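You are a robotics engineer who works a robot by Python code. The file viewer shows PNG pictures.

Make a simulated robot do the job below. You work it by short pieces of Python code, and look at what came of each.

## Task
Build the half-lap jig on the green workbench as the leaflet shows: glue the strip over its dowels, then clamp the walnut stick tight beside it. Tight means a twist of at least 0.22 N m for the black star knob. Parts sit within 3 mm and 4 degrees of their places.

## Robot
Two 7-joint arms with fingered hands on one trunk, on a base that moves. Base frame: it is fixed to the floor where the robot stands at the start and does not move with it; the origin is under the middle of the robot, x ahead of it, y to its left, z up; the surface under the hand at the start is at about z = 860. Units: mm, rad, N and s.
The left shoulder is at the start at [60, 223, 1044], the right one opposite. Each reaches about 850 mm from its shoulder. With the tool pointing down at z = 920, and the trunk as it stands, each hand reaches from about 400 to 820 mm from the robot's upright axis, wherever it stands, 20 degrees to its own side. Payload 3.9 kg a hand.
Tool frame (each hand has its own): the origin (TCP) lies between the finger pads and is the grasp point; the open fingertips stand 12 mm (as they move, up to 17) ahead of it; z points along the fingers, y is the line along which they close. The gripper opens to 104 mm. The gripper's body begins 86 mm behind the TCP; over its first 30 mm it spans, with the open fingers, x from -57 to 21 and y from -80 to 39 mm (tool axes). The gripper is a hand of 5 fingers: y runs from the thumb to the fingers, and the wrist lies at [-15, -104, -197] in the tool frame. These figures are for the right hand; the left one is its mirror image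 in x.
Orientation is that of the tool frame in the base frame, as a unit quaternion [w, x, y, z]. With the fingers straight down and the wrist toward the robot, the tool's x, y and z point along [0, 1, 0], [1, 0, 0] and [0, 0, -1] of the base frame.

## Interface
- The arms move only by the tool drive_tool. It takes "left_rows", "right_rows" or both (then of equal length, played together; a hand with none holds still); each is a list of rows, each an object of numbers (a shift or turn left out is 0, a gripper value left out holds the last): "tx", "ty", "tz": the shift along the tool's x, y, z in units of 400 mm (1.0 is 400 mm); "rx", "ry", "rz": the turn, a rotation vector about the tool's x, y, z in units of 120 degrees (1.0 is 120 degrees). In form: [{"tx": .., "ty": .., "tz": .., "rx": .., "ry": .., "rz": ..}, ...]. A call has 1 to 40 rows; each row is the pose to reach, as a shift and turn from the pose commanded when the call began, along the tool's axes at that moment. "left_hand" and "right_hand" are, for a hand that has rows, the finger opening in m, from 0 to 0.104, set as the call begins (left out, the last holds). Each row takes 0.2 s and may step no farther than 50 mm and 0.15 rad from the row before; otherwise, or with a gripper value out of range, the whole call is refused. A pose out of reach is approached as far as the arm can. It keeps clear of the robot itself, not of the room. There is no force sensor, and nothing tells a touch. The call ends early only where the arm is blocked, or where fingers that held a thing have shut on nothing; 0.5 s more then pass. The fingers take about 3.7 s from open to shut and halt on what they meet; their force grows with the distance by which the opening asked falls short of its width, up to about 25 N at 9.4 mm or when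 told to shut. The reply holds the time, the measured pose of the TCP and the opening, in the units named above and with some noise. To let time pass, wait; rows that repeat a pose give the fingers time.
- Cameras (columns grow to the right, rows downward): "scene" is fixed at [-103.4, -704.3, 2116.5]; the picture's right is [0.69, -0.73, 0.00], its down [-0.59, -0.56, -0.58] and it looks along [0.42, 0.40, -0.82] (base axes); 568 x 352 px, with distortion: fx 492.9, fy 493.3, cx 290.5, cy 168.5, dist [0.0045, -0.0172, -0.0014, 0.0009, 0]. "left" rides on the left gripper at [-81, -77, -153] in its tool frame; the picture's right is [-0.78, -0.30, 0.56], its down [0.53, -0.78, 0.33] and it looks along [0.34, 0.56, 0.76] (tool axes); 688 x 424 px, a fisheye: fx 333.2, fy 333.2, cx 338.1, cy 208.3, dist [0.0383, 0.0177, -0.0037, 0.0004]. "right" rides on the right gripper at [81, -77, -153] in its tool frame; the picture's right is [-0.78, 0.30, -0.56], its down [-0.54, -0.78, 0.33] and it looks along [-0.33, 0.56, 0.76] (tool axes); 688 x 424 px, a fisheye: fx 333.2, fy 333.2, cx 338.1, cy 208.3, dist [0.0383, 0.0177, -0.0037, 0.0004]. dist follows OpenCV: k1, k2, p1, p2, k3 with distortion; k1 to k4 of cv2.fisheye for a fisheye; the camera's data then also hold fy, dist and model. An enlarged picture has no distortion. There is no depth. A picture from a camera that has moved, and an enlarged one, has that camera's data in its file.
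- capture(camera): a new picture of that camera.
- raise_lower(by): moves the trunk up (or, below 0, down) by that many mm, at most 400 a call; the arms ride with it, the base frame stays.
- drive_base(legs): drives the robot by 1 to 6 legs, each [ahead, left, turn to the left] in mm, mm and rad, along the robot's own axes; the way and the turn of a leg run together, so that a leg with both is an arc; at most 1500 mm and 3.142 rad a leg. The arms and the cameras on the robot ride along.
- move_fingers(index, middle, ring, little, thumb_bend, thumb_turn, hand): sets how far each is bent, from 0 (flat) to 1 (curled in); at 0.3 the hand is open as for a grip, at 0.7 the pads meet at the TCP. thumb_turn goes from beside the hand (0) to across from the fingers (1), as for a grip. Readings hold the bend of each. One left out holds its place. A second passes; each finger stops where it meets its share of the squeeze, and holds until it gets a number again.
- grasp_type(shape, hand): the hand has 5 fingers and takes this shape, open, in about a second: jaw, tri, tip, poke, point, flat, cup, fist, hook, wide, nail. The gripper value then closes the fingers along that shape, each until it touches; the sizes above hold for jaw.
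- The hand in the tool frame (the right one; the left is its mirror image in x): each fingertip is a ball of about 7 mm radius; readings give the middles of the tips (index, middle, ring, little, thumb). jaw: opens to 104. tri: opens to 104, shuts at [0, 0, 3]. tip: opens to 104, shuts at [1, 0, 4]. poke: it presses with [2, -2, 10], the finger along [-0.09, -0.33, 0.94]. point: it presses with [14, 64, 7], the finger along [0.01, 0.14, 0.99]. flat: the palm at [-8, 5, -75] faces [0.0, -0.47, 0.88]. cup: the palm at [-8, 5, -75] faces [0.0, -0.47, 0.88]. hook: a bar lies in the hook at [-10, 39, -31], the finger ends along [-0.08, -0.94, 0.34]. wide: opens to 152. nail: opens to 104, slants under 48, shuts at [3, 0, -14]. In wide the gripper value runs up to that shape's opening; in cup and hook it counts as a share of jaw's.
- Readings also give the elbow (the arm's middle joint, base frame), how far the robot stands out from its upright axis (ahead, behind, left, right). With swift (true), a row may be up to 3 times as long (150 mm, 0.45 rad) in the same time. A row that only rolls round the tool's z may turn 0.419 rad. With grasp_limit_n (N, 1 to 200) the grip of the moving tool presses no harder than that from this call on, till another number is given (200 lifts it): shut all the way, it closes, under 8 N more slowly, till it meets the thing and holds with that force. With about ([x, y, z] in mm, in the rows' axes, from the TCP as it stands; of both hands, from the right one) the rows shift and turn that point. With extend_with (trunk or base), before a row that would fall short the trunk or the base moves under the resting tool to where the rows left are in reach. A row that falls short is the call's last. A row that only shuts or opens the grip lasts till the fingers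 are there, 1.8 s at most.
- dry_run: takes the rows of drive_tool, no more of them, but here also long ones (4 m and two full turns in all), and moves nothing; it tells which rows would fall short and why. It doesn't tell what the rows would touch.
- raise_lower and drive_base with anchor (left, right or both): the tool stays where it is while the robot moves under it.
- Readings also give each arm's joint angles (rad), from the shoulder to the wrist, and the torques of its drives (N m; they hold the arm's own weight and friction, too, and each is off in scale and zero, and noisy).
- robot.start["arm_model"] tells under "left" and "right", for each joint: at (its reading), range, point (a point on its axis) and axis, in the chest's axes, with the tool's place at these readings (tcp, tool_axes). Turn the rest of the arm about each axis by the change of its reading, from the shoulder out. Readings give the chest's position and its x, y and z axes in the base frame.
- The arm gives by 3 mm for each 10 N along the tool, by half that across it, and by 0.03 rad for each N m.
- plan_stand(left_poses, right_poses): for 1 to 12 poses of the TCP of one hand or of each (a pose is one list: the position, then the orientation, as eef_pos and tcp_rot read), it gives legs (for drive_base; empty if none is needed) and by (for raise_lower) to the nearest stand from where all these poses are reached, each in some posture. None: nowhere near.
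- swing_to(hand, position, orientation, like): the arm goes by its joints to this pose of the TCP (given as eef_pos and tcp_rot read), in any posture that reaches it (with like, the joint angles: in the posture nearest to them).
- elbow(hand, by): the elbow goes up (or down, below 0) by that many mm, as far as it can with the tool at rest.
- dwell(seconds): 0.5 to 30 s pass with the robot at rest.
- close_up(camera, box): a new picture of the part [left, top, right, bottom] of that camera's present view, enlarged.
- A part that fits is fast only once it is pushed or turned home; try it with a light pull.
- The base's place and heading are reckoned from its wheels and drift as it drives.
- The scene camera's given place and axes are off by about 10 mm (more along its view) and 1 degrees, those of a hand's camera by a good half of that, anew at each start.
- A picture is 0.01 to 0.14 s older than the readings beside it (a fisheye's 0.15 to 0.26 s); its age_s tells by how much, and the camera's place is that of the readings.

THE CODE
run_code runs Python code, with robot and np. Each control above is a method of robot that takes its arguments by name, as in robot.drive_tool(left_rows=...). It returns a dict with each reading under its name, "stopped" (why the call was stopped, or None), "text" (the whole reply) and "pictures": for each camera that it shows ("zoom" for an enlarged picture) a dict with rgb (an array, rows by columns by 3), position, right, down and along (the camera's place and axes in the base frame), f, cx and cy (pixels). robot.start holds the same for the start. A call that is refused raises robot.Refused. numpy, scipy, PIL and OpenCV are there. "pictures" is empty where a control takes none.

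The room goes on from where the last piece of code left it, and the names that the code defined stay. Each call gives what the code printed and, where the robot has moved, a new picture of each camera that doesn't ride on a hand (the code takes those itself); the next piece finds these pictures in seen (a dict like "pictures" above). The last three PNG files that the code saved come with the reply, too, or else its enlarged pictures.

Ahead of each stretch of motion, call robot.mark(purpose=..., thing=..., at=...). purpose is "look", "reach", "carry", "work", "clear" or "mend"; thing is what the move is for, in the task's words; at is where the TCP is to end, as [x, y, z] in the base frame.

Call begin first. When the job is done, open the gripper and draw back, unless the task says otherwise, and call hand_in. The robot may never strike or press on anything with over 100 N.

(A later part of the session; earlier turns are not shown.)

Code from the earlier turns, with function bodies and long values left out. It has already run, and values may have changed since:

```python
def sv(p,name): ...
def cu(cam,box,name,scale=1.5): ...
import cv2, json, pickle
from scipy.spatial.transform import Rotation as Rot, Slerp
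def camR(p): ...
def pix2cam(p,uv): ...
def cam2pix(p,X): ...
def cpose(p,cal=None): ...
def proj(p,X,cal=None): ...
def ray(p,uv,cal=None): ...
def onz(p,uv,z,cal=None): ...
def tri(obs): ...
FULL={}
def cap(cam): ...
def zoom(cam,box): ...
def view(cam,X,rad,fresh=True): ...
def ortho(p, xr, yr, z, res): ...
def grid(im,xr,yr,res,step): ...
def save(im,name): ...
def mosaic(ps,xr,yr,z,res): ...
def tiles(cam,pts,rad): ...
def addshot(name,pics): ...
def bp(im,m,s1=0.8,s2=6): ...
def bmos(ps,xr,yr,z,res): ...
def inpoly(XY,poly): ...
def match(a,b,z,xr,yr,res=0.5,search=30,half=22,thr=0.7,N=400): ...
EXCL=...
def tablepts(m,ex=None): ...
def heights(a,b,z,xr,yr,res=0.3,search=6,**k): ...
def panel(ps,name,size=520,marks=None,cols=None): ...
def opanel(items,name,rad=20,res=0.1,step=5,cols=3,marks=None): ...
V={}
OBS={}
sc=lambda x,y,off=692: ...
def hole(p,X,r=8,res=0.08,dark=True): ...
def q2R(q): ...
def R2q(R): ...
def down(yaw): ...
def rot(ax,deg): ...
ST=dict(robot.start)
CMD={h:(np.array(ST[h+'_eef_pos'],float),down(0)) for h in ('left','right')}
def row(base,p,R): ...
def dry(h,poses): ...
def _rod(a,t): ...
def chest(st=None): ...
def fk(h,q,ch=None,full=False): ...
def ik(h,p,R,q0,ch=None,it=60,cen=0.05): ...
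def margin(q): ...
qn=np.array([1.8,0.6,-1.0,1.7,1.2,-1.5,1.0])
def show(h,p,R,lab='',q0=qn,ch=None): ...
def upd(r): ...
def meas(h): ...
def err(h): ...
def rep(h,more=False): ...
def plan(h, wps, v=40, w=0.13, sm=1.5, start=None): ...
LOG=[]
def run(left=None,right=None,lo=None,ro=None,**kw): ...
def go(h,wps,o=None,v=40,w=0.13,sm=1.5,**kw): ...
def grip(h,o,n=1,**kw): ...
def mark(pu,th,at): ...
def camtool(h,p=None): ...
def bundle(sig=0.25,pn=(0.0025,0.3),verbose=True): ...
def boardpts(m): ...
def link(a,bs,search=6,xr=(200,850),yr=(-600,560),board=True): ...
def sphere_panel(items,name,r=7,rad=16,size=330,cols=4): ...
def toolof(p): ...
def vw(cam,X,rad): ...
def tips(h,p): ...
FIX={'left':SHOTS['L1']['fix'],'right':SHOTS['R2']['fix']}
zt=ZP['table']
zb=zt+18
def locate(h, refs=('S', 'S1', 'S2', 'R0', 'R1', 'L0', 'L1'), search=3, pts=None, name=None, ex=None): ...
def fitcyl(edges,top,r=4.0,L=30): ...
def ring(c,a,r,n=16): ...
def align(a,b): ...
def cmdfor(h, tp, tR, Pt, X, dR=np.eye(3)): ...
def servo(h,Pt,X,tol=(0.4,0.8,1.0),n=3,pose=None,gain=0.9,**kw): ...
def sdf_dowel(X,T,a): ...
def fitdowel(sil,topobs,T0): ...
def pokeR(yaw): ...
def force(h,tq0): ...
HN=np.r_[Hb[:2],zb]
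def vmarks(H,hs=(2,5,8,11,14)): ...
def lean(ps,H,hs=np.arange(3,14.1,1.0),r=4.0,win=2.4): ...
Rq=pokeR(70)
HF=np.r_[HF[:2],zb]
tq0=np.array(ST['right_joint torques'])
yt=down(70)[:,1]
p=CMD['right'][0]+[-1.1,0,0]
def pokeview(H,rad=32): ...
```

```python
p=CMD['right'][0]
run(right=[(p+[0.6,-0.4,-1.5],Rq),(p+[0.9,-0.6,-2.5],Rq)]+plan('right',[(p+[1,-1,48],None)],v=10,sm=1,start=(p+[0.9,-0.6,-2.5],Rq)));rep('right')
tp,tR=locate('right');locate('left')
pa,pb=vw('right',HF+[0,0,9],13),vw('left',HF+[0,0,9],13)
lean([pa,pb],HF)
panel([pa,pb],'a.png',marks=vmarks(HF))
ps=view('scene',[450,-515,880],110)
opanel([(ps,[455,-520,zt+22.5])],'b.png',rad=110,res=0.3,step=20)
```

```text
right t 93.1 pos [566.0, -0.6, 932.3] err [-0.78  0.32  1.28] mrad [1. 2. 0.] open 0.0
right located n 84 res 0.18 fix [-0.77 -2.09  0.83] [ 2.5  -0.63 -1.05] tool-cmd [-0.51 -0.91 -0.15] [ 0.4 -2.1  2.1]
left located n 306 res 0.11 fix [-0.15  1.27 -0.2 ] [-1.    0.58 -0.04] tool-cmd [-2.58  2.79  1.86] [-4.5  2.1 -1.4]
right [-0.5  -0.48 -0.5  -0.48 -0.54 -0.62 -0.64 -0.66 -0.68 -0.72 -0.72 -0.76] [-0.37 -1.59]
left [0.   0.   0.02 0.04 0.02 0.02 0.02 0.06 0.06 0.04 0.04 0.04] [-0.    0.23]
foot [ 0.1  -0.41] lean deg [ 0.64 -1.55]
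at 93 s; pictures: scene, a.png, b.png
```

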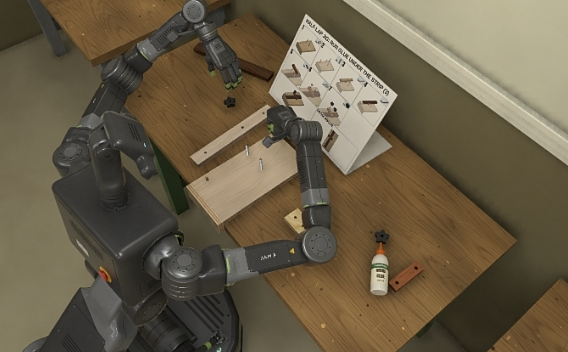

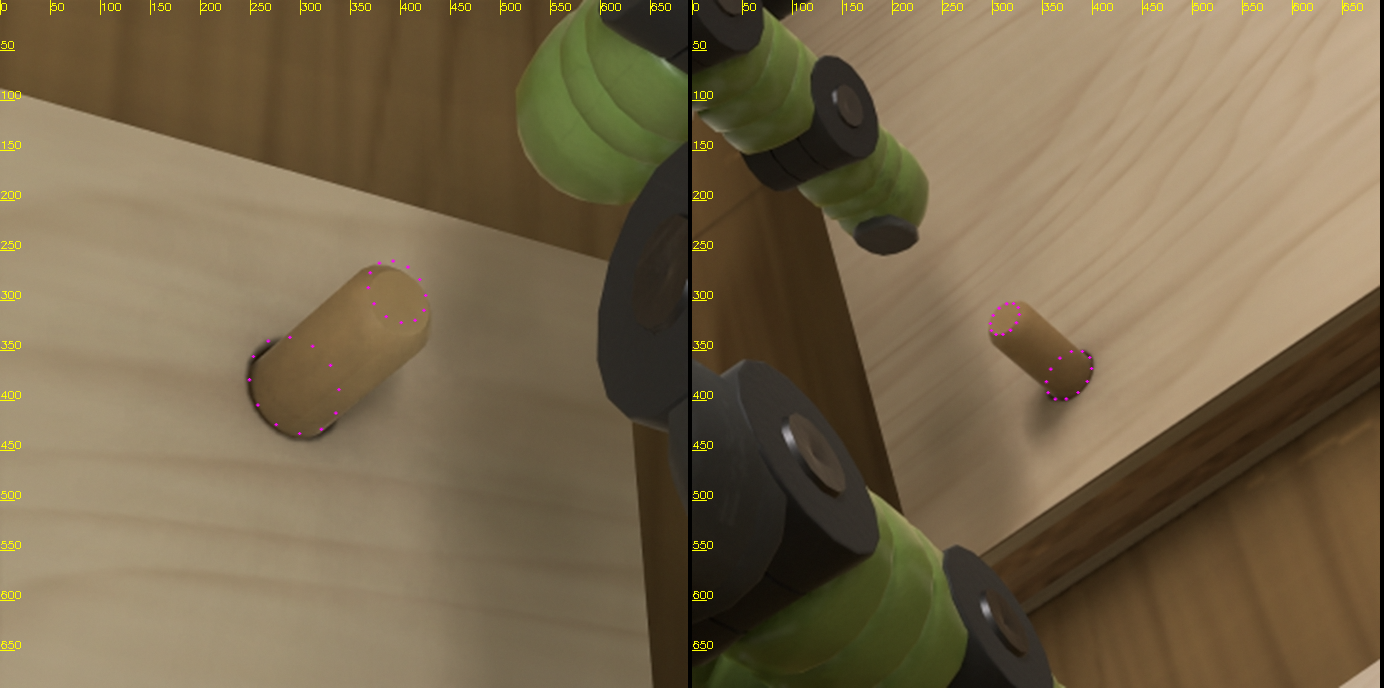

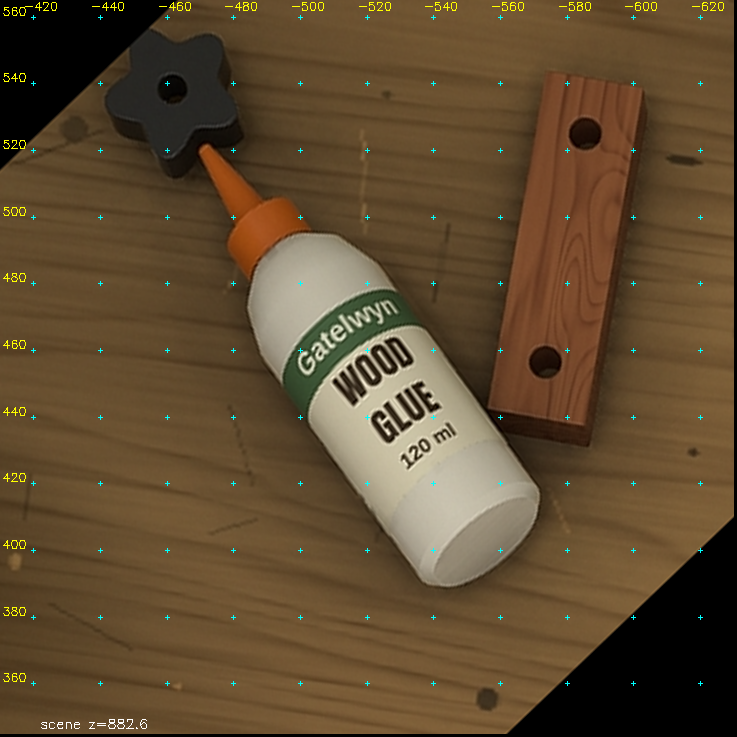

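```python
ba=np.array([0.815,0.58,0]);ba/=np.linalg.norm(ba);bb=np.array([403,-555,zt+22.5])
Rb=down(-54.6)@rot([1,0,0],-12);print(Rb)
pg=bb+72*ba
q=show('right',pg,Rb,'pick')
def glueR(yaw,tilt,roll=0): return down(yaw)@rot([0,1,0],-tilt)@rot([1,0,0],roll)
for yaw in (70,90,110,130):
  for tilt in (55,70):
    R=glueR(yaw,tilt);q=qn
    for N in ([345,30,888],[550,4,888]):
        q=show('right',np.array(N)-R@[74,0,0],R,'g %d %d'%(yaw,tilt),q0=q)
def standR(phi):
    z=np.array([np.cos(np.radians(phi)),np.sin(np.radians(phi)),0]);x=np.array([0,0,1.]);return np.array([x,np.cross(z,x),z]).T
G=tri(OBS['gtip'])[0];print(G)
cp,cR=chest()
for dz in (0,100):
  for phi in (0,20,40,60,90):
    show('right',[G[0]+15,G[1]-10,zt+72],standR(phi),'stand %d %d'%(dz,phi),q0=[0.3,0.6,-0.3,2.2,0,0,0],ch=(cp+[0,0,dz],cR))
# label direction at the start
az=np.arange(120,300,0.5);hs=np.arange(100,0,-0.25);Az,Hs=np.meshgrid(np.radians(az),hs)
p=V['glue','scene'];uv=proj(p,np.c_[G[0]+22.5*np.cos(Az).ravel(),G[1]+22.5*np.sin(Az).ravel(),zt+Hs.ravel()]).astype(np.float32)
im=cv2.remap(np.ascontiguousarray(p['rgb']),uv[:,0].reshape(Az.shape),uv[:,1].reshape(Az.shape),cv2.INTER_CUBIC)
for a_ in range(120,300,20): cv2.putText(im,str(a_),(int((a_-120)*2),12),0,0.35,(255,0,0),1)
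az=np.arange(-90,90,0.5);Az,Hs=np.meshgrid(np.radians(az),hs);bn=np.array([0.58,-0.815,0])
uv=proj(ps,bb+np.outer(Hs.ravel(),ba)+22.5*(np.outer(np.cos(Az).ravel(),[0,0,1])+np.outer(np.sin(Az).ravel(),bn))).astype(np.float32)
im2=cv2.remap(np.ascontiguousarray(ps['rgb']),uv[:,0].reshape(Az.shape),uv[:,1].reshape(Az.shape),cv2.INTER_CUBIC)
for a_ in range(-80,90,20): cv2.putText(im2,str(a_),(int((a_+90)*2),12),0,0.35,(255,0,0),1)
save(np.hstack([im,im2]),'a.png')
```

```text
[[ 0.82  0.57  0.12]
 [ 0.58 -0.8  -0.17]
 [ 0.    0.21 -0.98]]
pick [ 1.35  1.52 -1.12  2.07  0.72 -1.55  1.49] err 0 m 0.44 elb [  99. -546. 1038.] wr [ 367. -405. 1054.]
g 70 55 [ 2.22  0.21 -1.75  2.49  0.76 -1.57  0.86] err 0 m 0.02 elb [ 352. -269. 1189.] wr [ 205.  -30. 1074.]
g 70 55 [ 1.68  0.47 -1.39  1.95  0.58 -1.22  0.01] err 0 m 0.56 elb [ 362. -352. 1026.] wr [ 410.  -56. 1074.]
g 70 70 [ 2.4  -0.06 -1.89  2.51  0.72 -1.76  1.07] err 11 m 0.00 elb [ 325. -180. 1236.] wr [ 167.  -11. 1040.]
g 70 70 [ 1.59  0.44 -1.42  2.08  0.24 -1.34  0.  ] err 0 m 0.44 elb [ 363. -342. 1000.] wr [ 369.  -41. 1039.]
g 90 55 [ 1.84  0.47 -1.5   2.51  0.62 -1.35  0.29] err 14 m 0.00 elb [ 362. -349. 1073.] wr [ 240.  -72. 1075.]
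g 90 55 [ 1.56  0.56 -1.24  1.91  0.85 -0.92 -0.46] err 0 m 0.60 elb [ 346. -378.  996.] wr [ 439. -100. 1074.]
g 90 70 [ 1.77  0.36 -1.61  2.51  0.26 -1.61  0.26] err 94 m 0.00 elb [ 375. -318. 1049.] wr [ 226.  -54. 1038.]
g 90 70 [ 1.47  0.6  -1.27  2.08  0.44 -0.9  -0.34] err 0 m 0.43 elb [ 334. -390.  973.] wr [ 395. -100. 1039.]
g 110 55 [ 1.57  0.62 -1.26  2.47  0.85 -1.02 -0.28] err 0 m 0.04 elb [ 337. -394. 1001.] wr [ 277. -106. 1074.]
g 110 55 [ 1.47  0.57 -1.11  1.77  1.36 -0.82 -1.14] err 0 m 0.74 elb [ 340. -380.  975.] wr [ 482. -132. 1074.]
g 110 70 [ 1.43  0.66 -1.3   2.51  0.44 -1.05 -0.27] err 91 m 0.00 elb [ 321. -405.  963.] wr [ 271. -115. 1035.]
g 110 70 [ 1.46  0.7  -1.22  1.96  1.07 -0.53 -1.  ] err 0 m 0.56 elb [ 316. -416.  975.] wr [ 440. -147. 1039.]
g 130 55 [ 1.48  0.67 -1.16  2.34  1.36 -0.81 -0.93] err 0 m 0.18 elb [ 322. -409.  981.] wr [ 327. -121. 1074.]
g 130 55 [ 1.33  0.41 -0.81  1.56  1.67 -1.14 -1.72] err 0 m 0.82 elb [ 346. -338.  931.] wr [ 532. -147. 1074.]
g 130 70 [ 1.47  0.82 -1.29  2.49  1.01 -0.53 -0.84] err 0 m 0.03 elb [ 291. -447.  983.] wr [ 293. -150. 1039.]
g 130 70 [ 1.12  0.47 -0.67  1.73  1.64 -1.   -1.89] err 0 m 0.78 elb [ 313. -357.  882.] wr [ 498. -176. 1039.]
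[ 309.31 -443.62 1005.11]
stand 0 0 [-0.37 -0.08  0.83  2.51  0.21 -0.62  1.75] err 121 m 0.00 elb [ -97. -210.  757.] wr [ 129. -371.  878.]
stand 0 20 [-0.36  0.07  1.1   2.48  1.19 -0.68  1.12] err 0 m 0.03 elb [ -98. -260.  760.] wr [ 103. -423.  917.]
stand 0 40 [-1.15  0.64  1.05  2.24  0.29  0.29  2.45] err 14 m 0.00 elb [-180. -430.  974.] wr [ 109. -500.  918.]
stand 0 60 [-1.14  0.81  1.09  1.97 -0.05  0.72  2.84] err 0 m 0.01 elb [-142. -469.  981.] wr [ 135. -572.  917.]
stand 0 90 [-0.92  1.12  0.96  1.56 -0.15  1.31  2.95] err 0 m 0.05 elb [ -48. -522.  976.] wr [ 220. -651.  917.]
stand 100 0 [-0.43 -0.21  0.71  2.39  0.24 -0.22  1.58] err 0 m 0.12 elb [-109. -166.  869.] wr [ 127. -349.  917.]
stand 100 20 [-0.78  0.3   0.67  2.26  0.95  0.07  1.32] err 0 m 0.26 elb [-182. -328.  953.] wr [ 103. -423.  917.]
stand 100 40 [-0.98  0.64  0.71  2.04  0.3   0.42  2.2 ] err 0 m 0.17 elb [-166. -426. 1028.] wr [ 106. -500.  917.]
stand 100 60 [-0.98  0.85  0.73  1.79  0.04  0.8   2.54] err 0 m 0.18 elb [-121. -475. 1047.] wr [ 135. -572.  917.]
stand 100 90 [-0.79  1.23  0.49  1.38  0.02  1.36  2.6 ] err 0 m 0.36 elb [ -12. -532. 1072.] wr [ 220. -651.  917.]
at 93 s; pictures: a.png
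```

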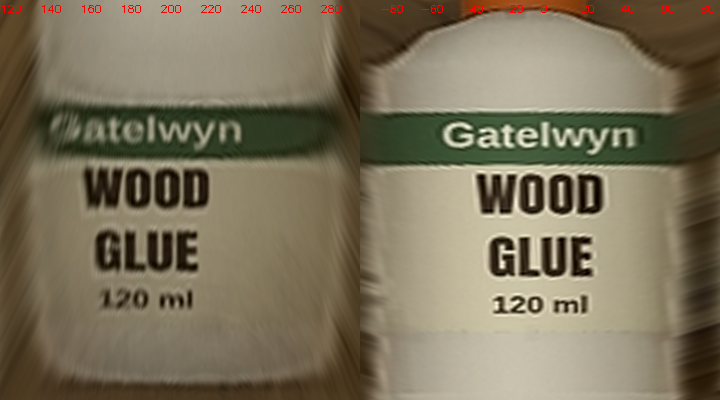

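```python
mark('reach','glue bottle',pg)
upd(robot.raise_lower(by=100));print(ST['chest position'],ST['chest axes'],ST['trunk travel left (down, up)'])
for h in CMD: CMD[h]=(CMD[h][0]+[0,0,100],CMD[h][1]);rep(h)
upd(robot.grasp_type(shape='jaw',hand='right'));rep('right',True)
print(ST['right_elbow'])
q=show('right',pg,Rb,'pick')
for yaw in (90,110,130):
  for tilt in (55,70):
    R=glueR(yaw,tilt);q=qn
    for N in ([345,30,888],[550,4,888]):
        q=show('right',np.array(N)-R@[74,0,0],R,'g %d %d'%(yaw,tilt),q0=q)
for phi in (10,20,30): show('right',[G[0]+5,G[1]-5,zt+72],standR(phi),'stand %d'%(phi),q0=[0.3,0.6,-0.3,2.2,0,0,0])
show('left',(733,358,876),down(14.6),'walnut');
```

```text
[-10.3, 0.2, 1154.1] [[0.9983, 0.0, -0.0591], [0.0, 1.0, -0.0006], [0.0591, 0.0005, 0.9983]] [-269.0, 122.0]
left t 95.0 pos [559.9, 208.0, 1099.1] err [-0.1  3.  -0.9] mrad [-2. -2. -0.] open 71.9
right t 95.0 pos [567.2, -1.2, 1030.3] err [ 0.42 -0.28 -0.72] mrad [-2.  0.  2.] open 0.0
right t 95.8 pos [567.2, -0.4, 1031.2] err [0.42 0.52 0.18] mrad [-4.  0.  4.] open 94.1
  q [1.208, 0.332, -0.709, 1.36, 1.478, -1.272, -0.452] tq [23.6, -0.08, 7.48, 2.75, 0.54, 1.2, -0.05] 
  tips [[3.7, 55.4, 4.4], [-10.0, 51.1, 4.1], [-28.0, 52.1, 1.6], [-44.1, 44.4, -14.0], [0.9, -56.9, 1.8]] bend [0.33, 0.36, 0.36, 0.44, 0.34, 0.97] chest [-11.6, 0.6, 1153.0] base [-0.8, -2.0, -0.002]
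[322.8, -316.7, 1036.2]
pick [ 0.98  1.36 -1.15  1.9   0.51 -1.39  1.64] err 0 m 0.61 elb [  99. -538. 1107.] wr [ 367. -405. 1054.]
g 90 55 [ 1.08  0.51 -1.39  2.4   0.22 -1.26 -0.1 ] err 0 m 0.11 elb [ 280. -365. 1000.] wr [ 234.  -74. 1074.]
g 90 55 [ 1.15  0.5  -1.19  1.74  0.68 -0.77 -0.62] err 0 m 0.77 elb [ 294. -361. 1022.] wr [ 439. -100. 1074.]
g 90 70 [ 0.74  0.47 -1.32  2.47 -0.2  -1.26 -0.37] err 0 m 0.04 elb [ 221. -352.  922.] wr [ 190.  -74. 1039.]
g 90 70 [ 0.96  0.51 -1.11  1.88  0.27 -0.71 -0.57] err 0 m 0.63 elb [ 264. -367.  977.] wr [ 395. -100. 1039.]
g 110 55 [ 1.07  0.64 -1.3   2.33  0.6  -0.85 -0.52] err 0 m 0.18 elb [ 262. -402. 1011.] wr [ 277. -106. 1074.]
g 110 55 [ 1.16  0.51 -1.14  1.59  1.36 -0.67 -1.39] err 0 m 0.91 elb [ 294. -365. 1027.] wr [ 482. -132. 1074.]
g 110 70 [ 0.92  0.71 -1.35  2.43  0.14 -0.76 -0.46] err 0 m 0.08 elb [ 228. -419.  985.] wr [ 235. -121. 1039.]
g 110 70 [ 1.32  0.66 -1.51  1.75  0.96 -0.2  -1.  ] err 0 m 0.76 elb [ 285. -406. 1070.] wr [ 440. -147. 1039.]
g 130 55 [ 1.14  0.69 -1.31  2.19  1.26 -0.63 -1.21] err 0 m 0.33 elb [ 264. -415. 1033.] wr [ 327. -121. 1074.]
g 130 55 [ 1.03  0.33 -0.78  1.35  1.63 -1.11 -2.  ] err 0 m 0.73 elb [ 295. -314.  986.] wr [ 532. -147. 1074.]
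g 130 70 [ 1.28  0.82 -1.62  2.29  0.7  -0.23 -0.85] err 0 m 0.22 elb [ 249. -448. 1069.] wr [ 293. -150. 1039.]
g 130 70 [ 1.42  0.62 -1.61  1.51 -0.44  0.47  0.39] err 0 m 0.96 elb [ 298. -397. 1093.] wr [ 498. -176. 1039.]
stand 10 [-0.56 -0.05  0.7   2.31  0.74 -0.22  1.19] err 0 m 0.21 elb [-150. -217.  875.] wr [ 102. -380.  917.]
stand 20 [-0.75  0.24  0.65  2.23  1.26 -0.05  0.92] err 0 m 0.28 elb [-190. -310.  922.] wr [  93. -418.  917.]
stand 30 [-0.94  0.52  0.62  2.14  0.59  0.19  1.78] err 0 m 0.22 elb [-197. -395.  986.] wr [  91. -457.  917.]
walnut [ 1.38  0.43 -1.07  0.54  0.89 -0.96  0.38] err 0 m 0.50 elb [ 325.  344. 1084.] wr [ 628.  346. 1073.]
at 96 s; pictures: scene
```

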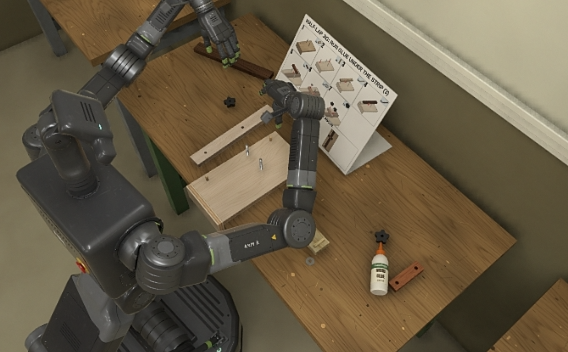

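```python
pre=pg-Rb@[0,0,32]
wp=[(pg+[0,30,120],Rb),(pre,Rb,25)]
print(dry('right',wp+[(pg,Rb)]))
go('right',wp,o=62,w=0.145);rep('right',True);print(ST['right_elbow'])
EXCL+=[[(375,-530),(420,-590),(540,-480),(500,-440)],[(325,-330),(325,-370),(365,-370),(365,-330)]]
tp,tR=locate('right',search=6);TR=tips('right',FULL['right'])
pa=vw('right',pg,85)
panel([pa],'a.png',marks=[bb+145.5*ba]+ring(bb+72*ba,ba,22.5,24)+ring(bb+2*ba,ba,22.5,24))
```

```text
Traceback (most recent call last):
  File "code63", line 4, in <module>
    print(dry('right',wp+[(pg,Rb)]))
          ~~~^^^^^^^^^^^^^^^^^^^^^^
  File "code15", line 13, in dry
    try: r=robot.dry_run(**{h+'_rows':[row(CMD[h],p,R) for p,R in poses]});return r['text']
                                                           ^^^
ValueError: too many values to unpack (expected 2)
at 96 s; pictures: none, as the robot has not moved
```

```python
def dry(h,poses):
    try: r=robot.dry_run(**{h+'_rows':[row(CMD[h],w[0],w[1]) for w in poses]});return r['text'].split('\n')[0]
    except robot.Refused as e: return 'REF '+str(e)
d=dry('right',wp+[(pg,Rb)]);print(d)
if d.startswith('every'):
    go('right',wp,o=62,w=0.145);rep('right',True);print(ST['right_elbow'])
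    EXCL+=[[(375,-530),(420,-590),(540,-480),(500,-440)],[(325,-330),(325,-370),(365,-370),(365,-330)]]
    tp,tR=locate('right',search=6);TR=tips('right',FULL['right'])
    pa=vw('right',pg,85)
    panel([pa],'a.png',marks=[bb+145.5*ba]+ring(bb+72*ba,ba,22.5,24)+ring(bb+2*ba,ba,22.5,24))
```

```text
every row is in reach
right t 103.6 pos [457.5, -507.1, 914.8] err [-0.31  0.73  0.94] mrad [4. 3. 1.] open 62.0
right t 103.6 pos [457.5, -507.1, 914.8] err [-0.31  0.73  0.94] mrad [4. 3. 1.] open 62.0
  q [0.524, 1.262, -0.497, 1.96, 0.464, -1.56, 1.436] tq [11.97, 9.29, 8.72, 1.34, -1.1, 0.08, -0.07] 
  tips [[5.7, 38.0, 3.9], [-11.0, 39.5, 3.7], [-27.4, 39.5, 0.3], [-41.4, 35.5, -10.8], [-0.1, -38.3, 2.6]] bend [0.46, 0.46, 0.46, 0.48, 0.47, 1.0] chest [-12.1, -0.8, 1154.1] base [-0.8, -2.0, -0.002]
[86.5, -530.3, 1065.5]
right located n 143 res 0.06 fix [ 0.17 -0.08  1.2 ] [-1.88  0.07 -0.32] tool-cmd [-1.31 -0.64  0.18] [-0.   3.5  0.8]
at 104 s; pictures: scene, a.png
```

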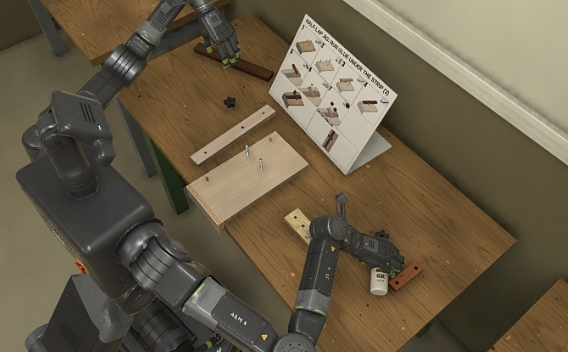

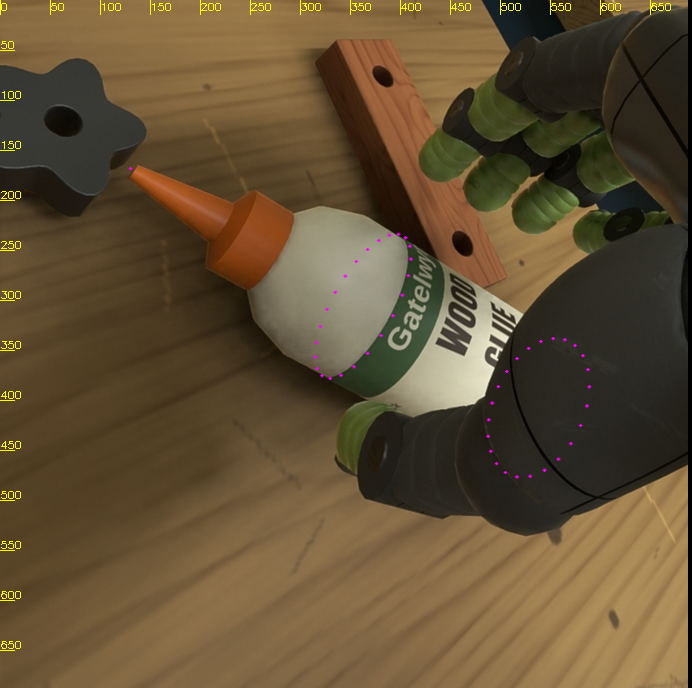

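```python
pg=bb+69*ba;off=tp-CMD['right'][0]
go('right',[(pg-off*0.7,Rb)],v=14,sm=1,o=58)
grip('right',0,1,grasp_limit_n=8);rep('right',True)
tp,tR=locate('right',search=6);TR=tips('right',FULL['right'])
pa=vw('right',pg+20*ba,70);pb=vw('scene',pg,70)
panel([pa,pb],'a.png',marks=[bb+145.5*ba])
```

```text
right t 104.9 pos [459.0, -513.7, 882.3] err [-1.13  0.84 -0.14] mrad [4. 3. 1.] open 58.1
right t 106.7 pos [460.0, -514.8, 881.9] err [-0.13 -0.26 -0.54] mrad [4. 3. 1.] open 39.6
right t 106.7 pos [460.0, -514.8, 881.9] err [-0.13 -0.26 -0.54] mrad [4. 3. 1.] open 39.6
  q [0.464, 1.248, -0.518, 1.915, 0.415, -1.485, 1.47] tq [11.68, 10.13, 9.36, 1.48, -1.12, 0.12, 0.0] 
  tips [[5.5, 25.1, 3.6], [-11.0, 24.3, 2.2], [-27.0, 25.3, 0.8], [-43.5, 43.6, -11.3], [1.4, -29.3, 2.6]] bend [0.56, 0.56, 0.56, 0.44, 0.54, 1.0] chest [-12.0, -0.9, 1154.1] base [-0.8, -2.0, -0.002]
right located n 110 res 0.06 fix [-0.34  0.37 -0.2 ] [-2.11  1.63  0.54] tool-cmd [-1.77  0.12 -0.72] [0.1 3.7 1.3]
at 107 s; pictures: scene, a.png
```

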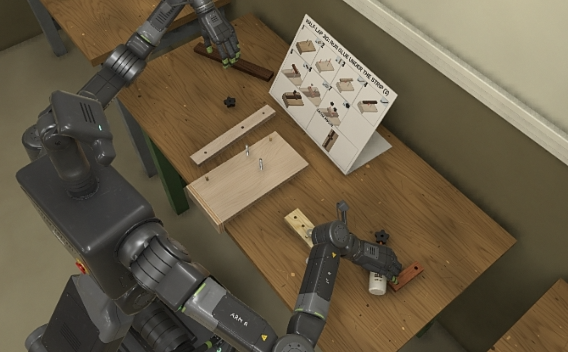

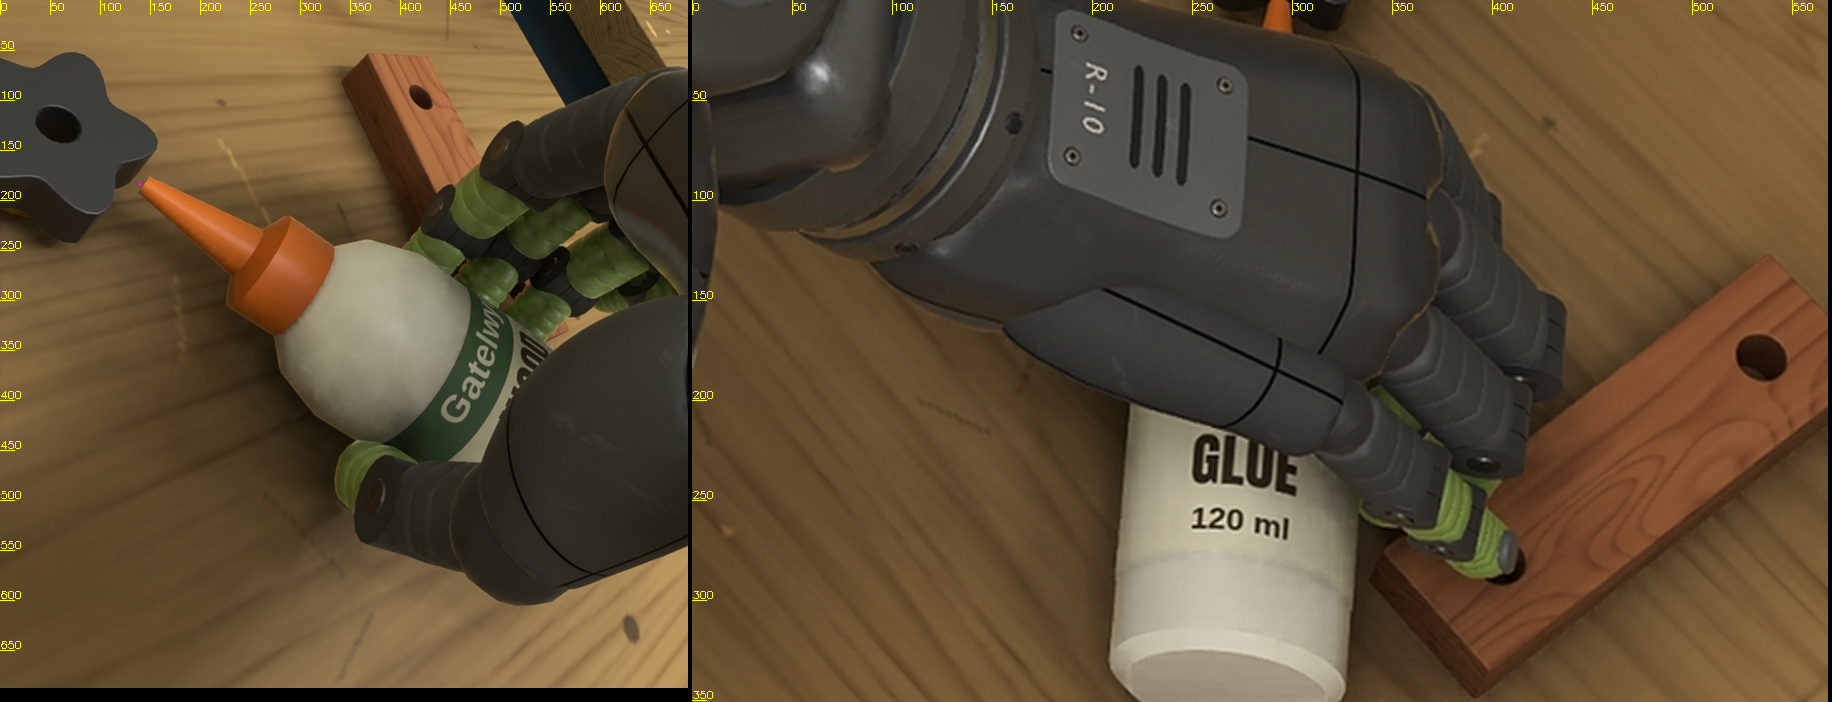

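```python
bu=(HF-HN)/np.linalg.norm(HF-HN);bv=np.array([-bu[1],bu[0],0]);print(np.degrees(np.arctan2(bu[1],bu[0])),np.linalg.norm(HF-HN))
def BP(u,v,h=0): return HN+u*bu+v*bv+[0,0,h]
NT=tR.T@(bb+145.2*ba-tp);print(NT)
def clear(N,R):
    ax=-R[:,0];s=np.linspace(0,145,146);r=np.interp(s,[0,26,28,42,58,145],[2,5.5,12,12,22.5,22.5]);out=[]
    for u,v,h in ((0,0,17),(240,0,17),(150,0,52),(150,-70,52)):
        m=1e9
        for hh in np.linspace(0,h,14):
            X=BP(u,v,hh)-N;t=X@ax;d=np.linalg.norm(X-t*ax);m=min(m,np.hypot(t-s,np.maximum(d-r,0)).min()-4)
        out.append(m)
    return np.array(out)
def gl(u): return np.interp(u,[-30,-12,12,35,110,132,168,190,205,228,252,270],[5,11,11,5,5,11,11,7,7,11,11,5])
for yaw,tilt in ((135,60),(135,55),(140,65)):
    R=glueR(yaw,tilt);print(yaw,tilt,np.min([clear(BP(u,gl(u),7),R) for u in np.arange(-28,270,3)],axis=0))
R0=glueR(135,-5);R1=glueR(135,60);p0=CMD['right'][0]
wp=[(p0+[-3,3,45],Rb,15),(p0+[-10,80,110],glueR(-20,-5)),(np.array([410,-150,1000]),glueR(70,-5)),(BP(-25,4,75)-R0@NT,R0)]
wp2=[(BP(-25,4,30)-glueR(135,30)@NT,glueR(135,30))]+[(BP(u,gl(u),7)-R1@NT,R1) for u in (-25,120,268)]+[(BP(268,4,80)-R0@NT,R0)]
print(dry('right',wp+wp2))
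```

```text
-7.410354238472334 240.08728557255728
[76.56  1.21 -0.84]
135 60 [ 5.19  5.19  5.19 75.17]
135 55 [ 5.24  5.24  5.24 75.22]
140 65 [ 5.16  5.16  5.17 74.93]
right hand would fall short: row 4, 5, 6, 7, 8, 9 (row 4: the arm would meet the robot's body; short by 113.0 mm and 2.304 rad; no clear posture reaches the last pose from here; it does with the base 200.0 mm ahead and 0.0 to the left; with extend_with the robot looks for a place from which the rows are in reach)
at 107 s; pictures: scene
```

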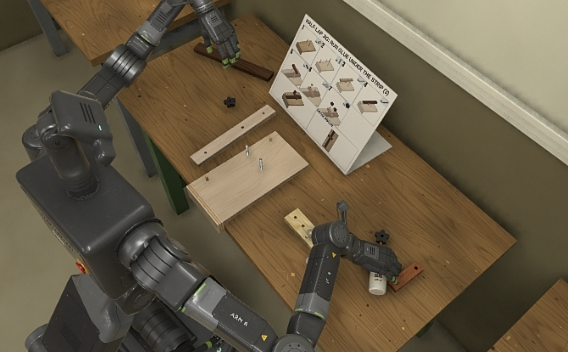

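```python
def rows(base,poses):
    out=[];prev=np.zeros(3)
    for wpt in poses:
        t=base[1].T@(np.array(wpt[0],float)-base[0])/400;w=Rot.from_matrix(base[1].T@wpt[1]).as_rotvec();n=np.linalg.norm(w)
        if n>1e-6:
            w2=w*(n-2*np.pi)/n
            if np.linalg.norm(w2-prev)<np.linalg.norm(w-prev): w=w2
        prev=w;out.append(dict(zip(['tx','ty','tz','rx','ry','rz'],map(float,np.r_[t,w/np.radians(120)]))))
    return out
def dry(h,poses):
    try: r=robot.dry_run(**{h+'_rows':rows(CMD[h],poses)});return r['text'].split('\n')[0]
    except robot.Refused as e: return 'REF '+str(e)
def run(left=None,right=None,lo=None,ro=None,**kw):
    P={h:p for h,p in (('left',left),('right',right)) if p};n=max(len(p) for p in P.values())
    for h in P: P[h]=list(P[h])+[P[h][-1]]*(n-len(P[h]))
    for i in range(0,n,40):
        a={h+'_rows':rows(CMD[h],P[h][i:i+40]) for h in P}
        if i==0:
            if lo is not None: a['left_hand']=lo/1000
            if ro is not None: a['right_hand']=ro/1000
        r=upd(robot.drive_tool(**a,**kw));LOG.append(dict(ST))
        for h in P: CMD[h]=P[h][i:i+40][-1]
        if r.get('stopped'):
            print(r['text'][:600])
            for h in P: CMD[h]=meas(h)
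            break
    return r
Re=glueR(85,-10)
wp2=[(BP(-25,4,30)-glueR(135,30)@NT,glueR(135,30))]+[(BP(u,gl(u),7)-R1@NT,R1) for u in (-25,120,268)]+[(BP(268,4,60)-R1@NT,R1),(BP(255,0,90)-Re@NT,Re)]
print(dry('right',wp+wp2));print(len(plan('right',wp)))
```

```text
right hand would fall short: row 10 (row 10: the arm is stretched; short by 12.0 mm and 0.297 rad; no clear posture reaches the last pose from here; it does with the base 100.0 mm ahead and 0.0 to the left; it does with the tool turned by [-0.052, -0.524, 0.0] rad about the base axes; with extend_with the robot looks for a place from which the rows are in reach)
31
at 107 s; pictures: scene
```

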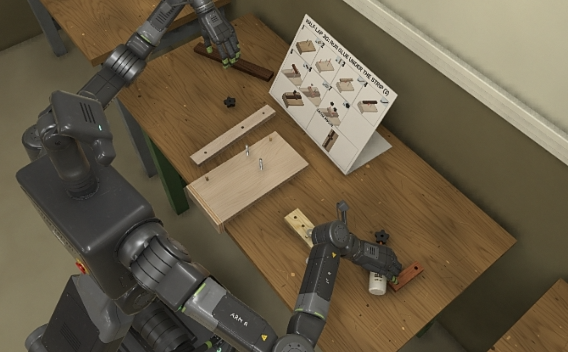

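```python
wp3=wp+[(BP(-25,4,45)-glueR(135,30)@NT,glueR(135,30)),(BP(-25,5,22)-R1@NT,R1)]
mark('carry','glue bottle',wp3[-1][0])
pl=plan('right',wp3);print(len(pl))
run(right=pl);rep('right',True);print(ST['right_elbow'])
tp,tR=locate('right',search=8);locate('left',search=6);N=tp+tR@NT
pa,pb=vw('right',N,45),vw('left',N,35)
panel([pa,pb],'a.png',marks=[N,np.r_[N[:2],zb],HN])
```

```text
40
right t 115.8 pos [331.2, 68.6, 966.8] err [0.1  0.57 0.85] mrad [-4.  1. -3.] open 39.6
  q [0.77, 0.56, -0.944, 2.314, 1.183, -0.916, -1.356] tq [13.3, 0.99, 6.8, 2.54, 0.18, 1.86, -0.05] 
  tips [[5.5, 25.1, 3.6], [-11.0, 24.3, 2.2], [-27.4, 26.6, -0.6], [-43.5, 43.6, -11.3], [0.0, -29.3, 2.9]] bend [0.56, 0.56, 0.56, 0.44, 0.53, 1.0] chest [-12.0, 0.0, 1154.2] base [-0.8, -2.0, -0.002]
[220.6, -383.9, 944.1]
no matches
left located n 118 res 0.07 fix [0.83 1.79 0.23] [-1.05  1.04 -0.15] tool-cmd [-2.41  1.6   1.22] [-3.  -1.6 -1.1]
at 116 s; pictures: scene, a.png
```

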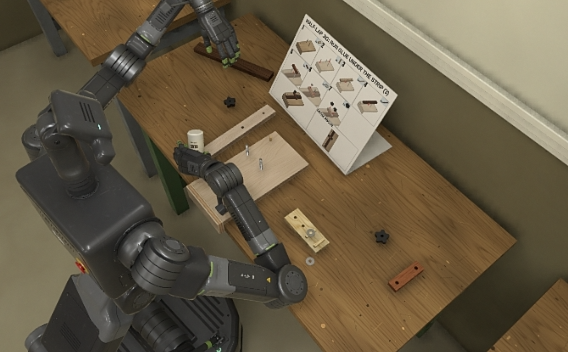

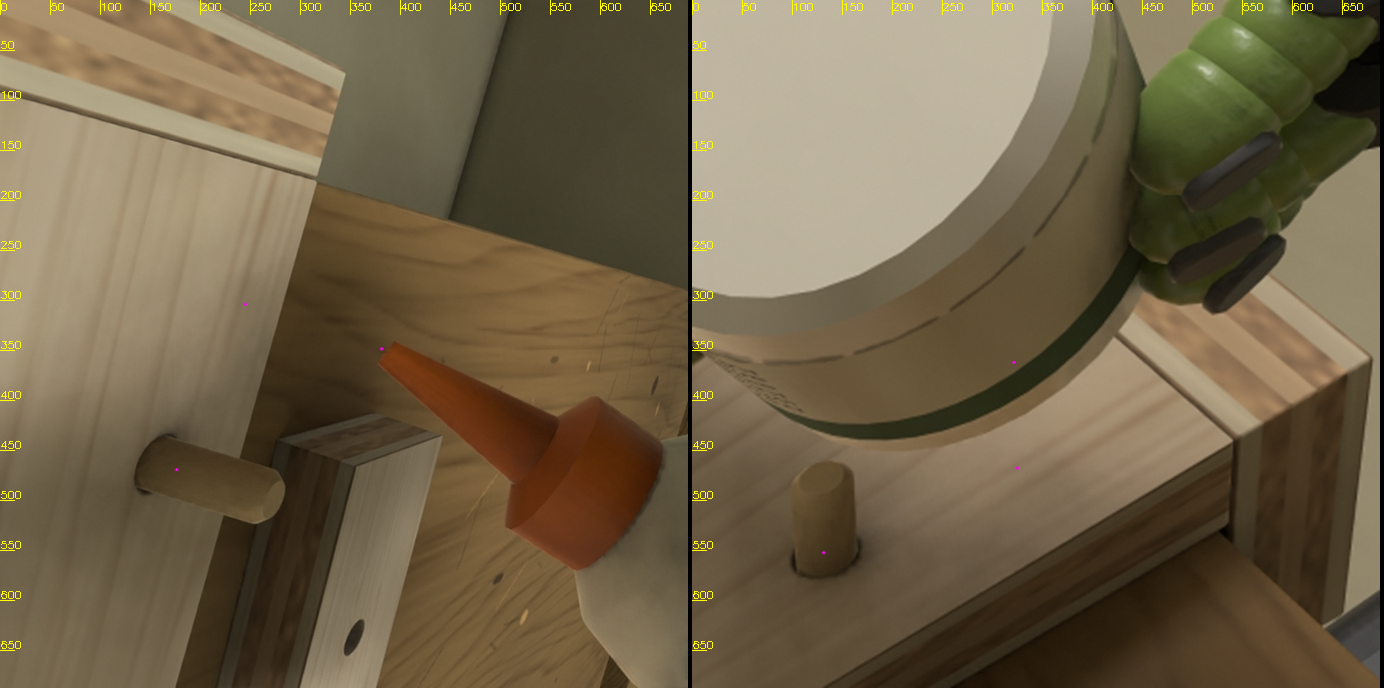

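```python
print(tp-CMD['right'][0],Rot.from_matrix(tR@CMD['right'][1].T).as_rotvec()*1000)
mp,mR=meas('right');Nm=mp+mR@NT;print(Nm-BP(-25,5,22),N-BP(-25,5,22))
base=Nm-145.2*mR[:,0]
panel([vw('left',base,35),vw('scene',base-[0,0,20],50)],'a.png',marks=ring(base,mR[:,0],19.5)+ring(base+3*mR[:,0],mR[:,0],22.5))
```

```text
[ 0.19  0.52 -0.29] [-1.54 -0.84 -0.68]
[-0.04  0.37  0.99] [ 0.22  0.44 -0.27]
at 116 s; pictures: a.png
```

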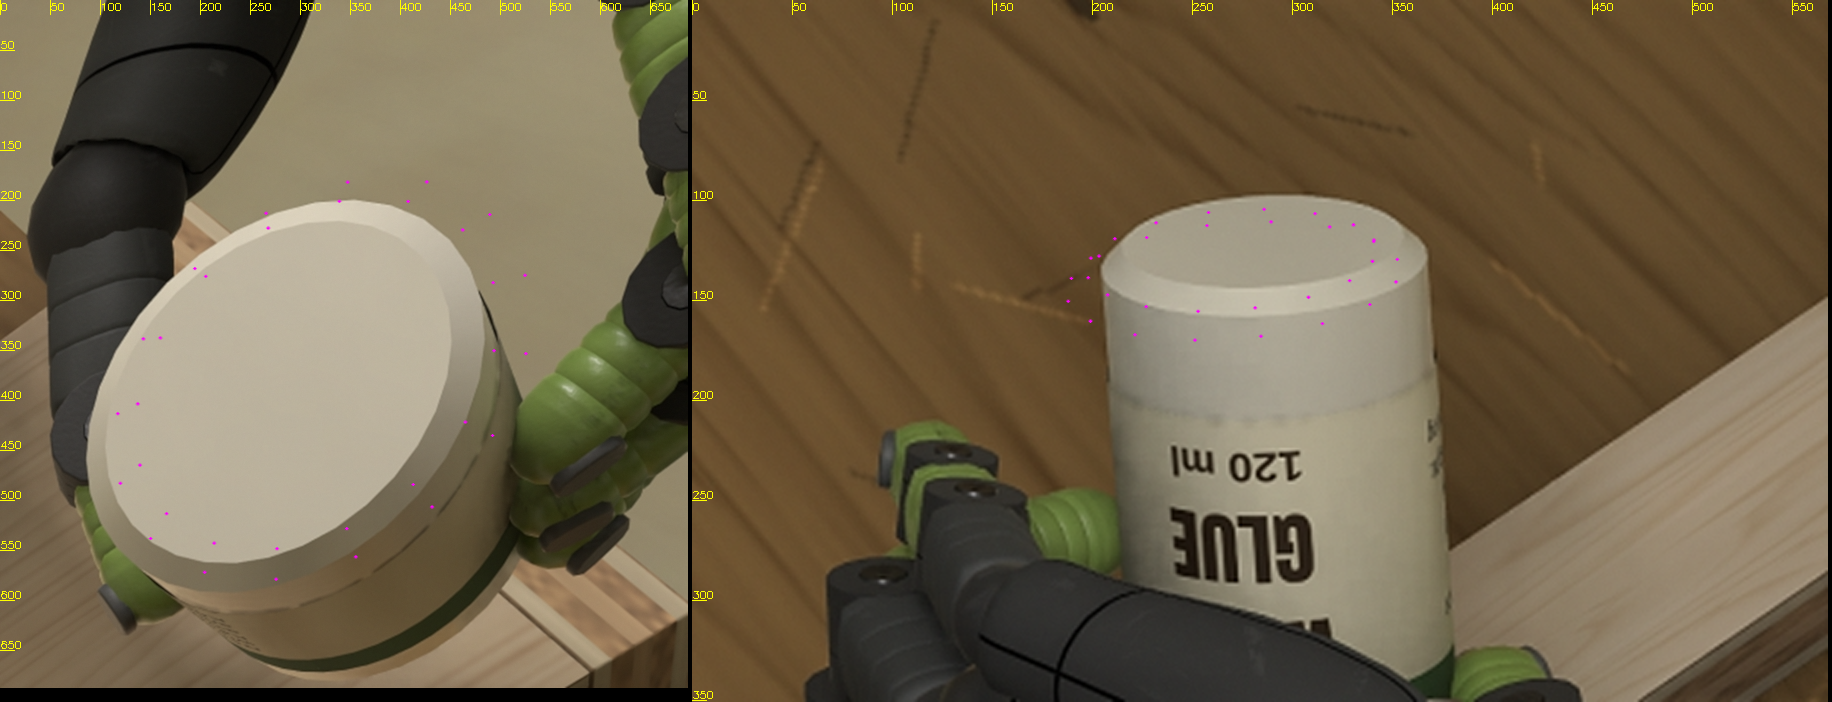

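```python
pl_,ps_=vw('left',base,35),vw('scene',base-[0,0,20],50)
Xb,res=tri([(pl_,(279,391)),(ps_,sc(1264,241))]);print(Xb-base,res,mR.T@(Xb-mp))
mark('work','glue',BP(268,5,6)-R1@NT)
go('right',[(BP(-25,4,6)-R1@NT,R1)],v=10,sm=1)
go('right',[(BP(-14,9.5,6)-R1@NT,R1)],v=4,sm=1,o=0,grasp_limit_n=16);rep('right',True)
cap('right');FIX['right']=None;tp,tR=toolof(FULL['right']);N=tp+tR@NT
panel([vw('right',N,35)],'a.png',marks=[N,np.r_[N[:2],zb],HN])
```

```text
[ 4.09 -0.95  0.85] [0.87, 0.87] [-70.49  -2.35   0.67]
right t 116.8 pos [331.2, 68.8, 949.0] err [ 0.23  1.76 -0.95] mrad [-3.  1. -5.] open 39.6
right t 118.2 pos [342.1, 69.7, 950.6] err [-0.49 -1.38  0.65] mrad [-3.  1. -5.] open 38.4
right t 118.2 pos [342.1, 69.7, 950.6] err [-0.49 -1.38  0.65] mrad [-3.  1. -5.] open 38.4
  q [0.752, 0.564, -0.965, 2.262, 1.199, -0.878, -1.424] tq [13.22, 0.48, 7.37, 3.25, 0.12, 1.71, 0.03] 
  tips [[5.9, 24.1, 3.4], [-11.0, 24.3, 2.2], [-26.2, 24.8, -0.4], [-42.6, 38.0, -12.6], [-0.1, -27.9, 3.3]] bend [0.57, 0.57, 0.57, 0.48, 0.55, 1.0] chest [-12.1, 0.0, 1154.3] base [-0.8, -2.0, -0.002]
at 118 s; pictures: scene, a.png
```

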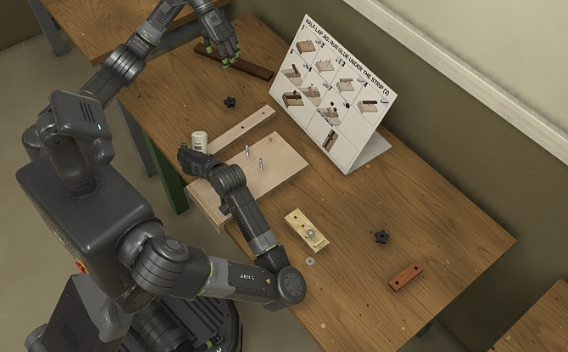

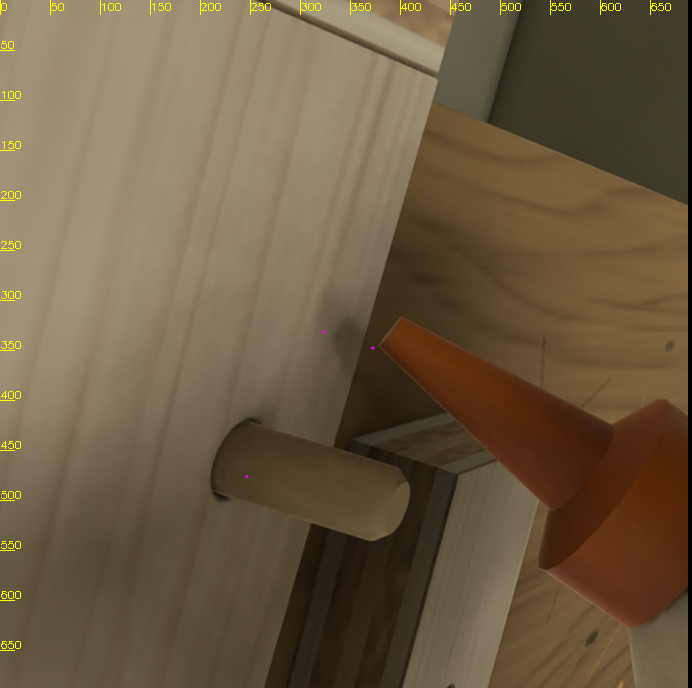

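```python
NT=NT+[-0.5,3.0,0]
run(right=[(BP(-16,6,6)-R1@NT,R1)]*3,ro=0,grasp_limit_n=200);rep('right',True)
cap('right');tp,tR=toolof(FULL['right']);N=tp+tR@NT
panel([vw('right',N,35)],'a.png',marks=[N,np.r_[N[:2],zb],HN])
```

```text
right t 119.1 pos [342.1, 66.3, 951.3] err [0.   0.73 1.78] mrad [-3.  1. -5.] open 35.0
  q [0.75, 0.579, -0.958, 2.269, 1.215, -0.874, -1.433] tq [14.42, 0.9, 7.31, 3.04, 0.12, 1.69, 0.0] 
  tips [[5.8, 24.4, 3.4], [-10.3, 25.1, 2.4], [-26.2, 24.8, -0.4], [-43.1, 34.5, -12.1], [1.0, -26.8, 3.5]] bend [0.57, 0.57, 0.57, 0.51, 0.55, 1.0] chest [-12.0, 0.0, 1154.3] base [-0.8, -2.0, -0.002]
at 119 s; pictures: scene, a.png
```

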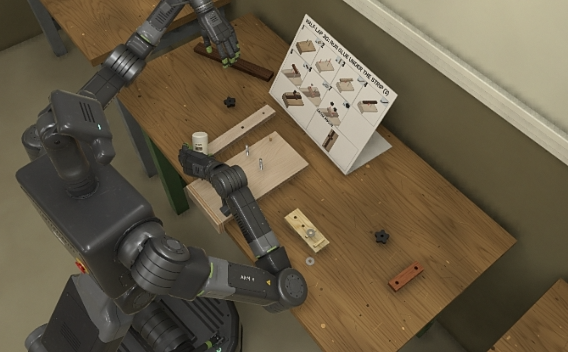

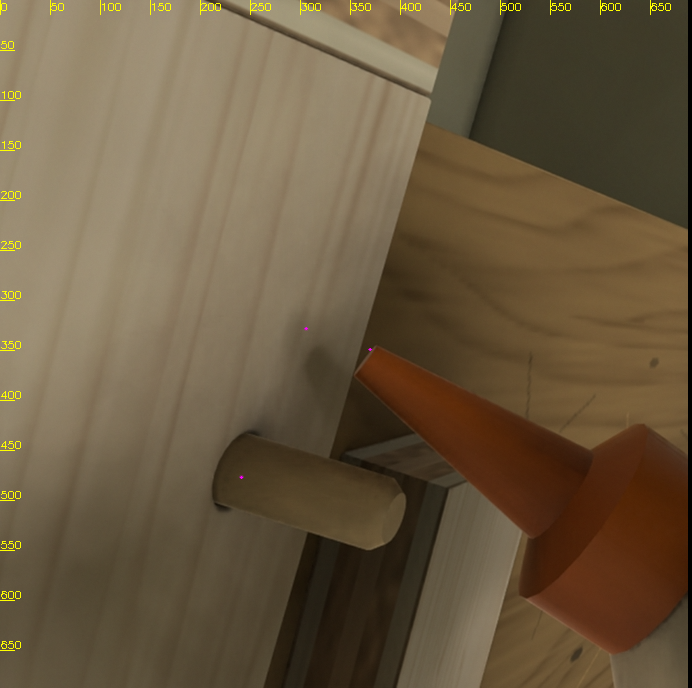

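```python
upd(robot.dwell(seconds=1.2));rep('right')
def nview(rad=35):
    cap('right');tp,tR=toolof(FULL['right']);N=tp+tR@NT;p=vw('right',N,rad)
    panel([p],'a.png',marks=[N,np.r_[N[:2],zb],HN]);return p
nview();
```

```text
right t 120.3 pos [342.2, 66.3, 951.2] err [0.1  0.73 1.68] mrad [-3.  1. -5.] open 34.0
at 120 s; pictures: scene, a.png
```

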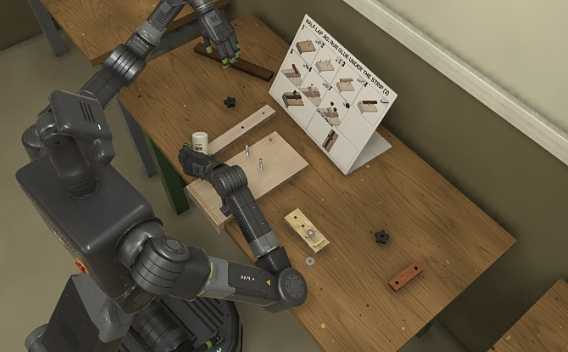

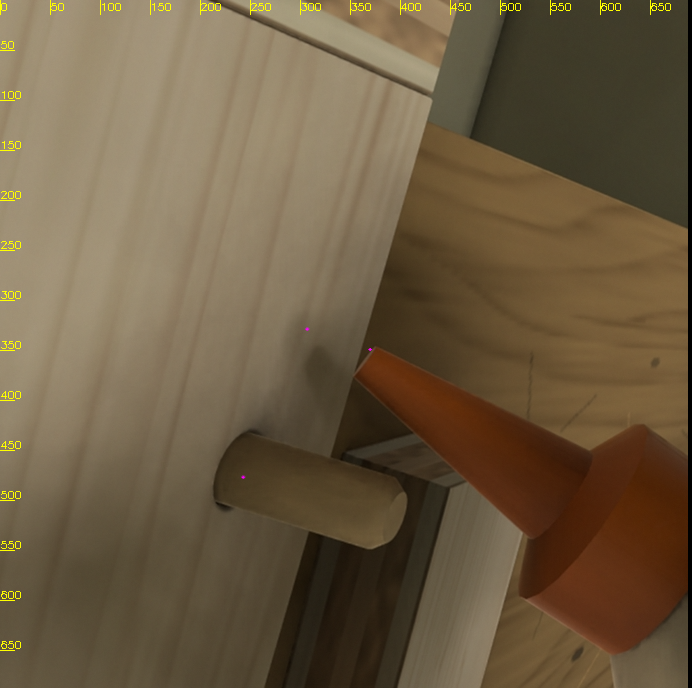

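```python
NT=NT+[0,-1.3,0]
go('right',[(BP(u,v,h)-R1@NT,R1) for u,v,h in ((-10,11,4),(10,11,3),(22,1,2.5),(50,0,2.5))],v=6,sm=1);print(ST['right_elbow'])
nview(50);
```

```text
right t 123.2 pos [405.7, 51.1, 945.2] err [-0.15 -0.92 -0.82] mrad [-3.  2. -2.] open 33.8
[231.8, -388.1, 956.0]
at 123 s; pictures: scene, a.png
```

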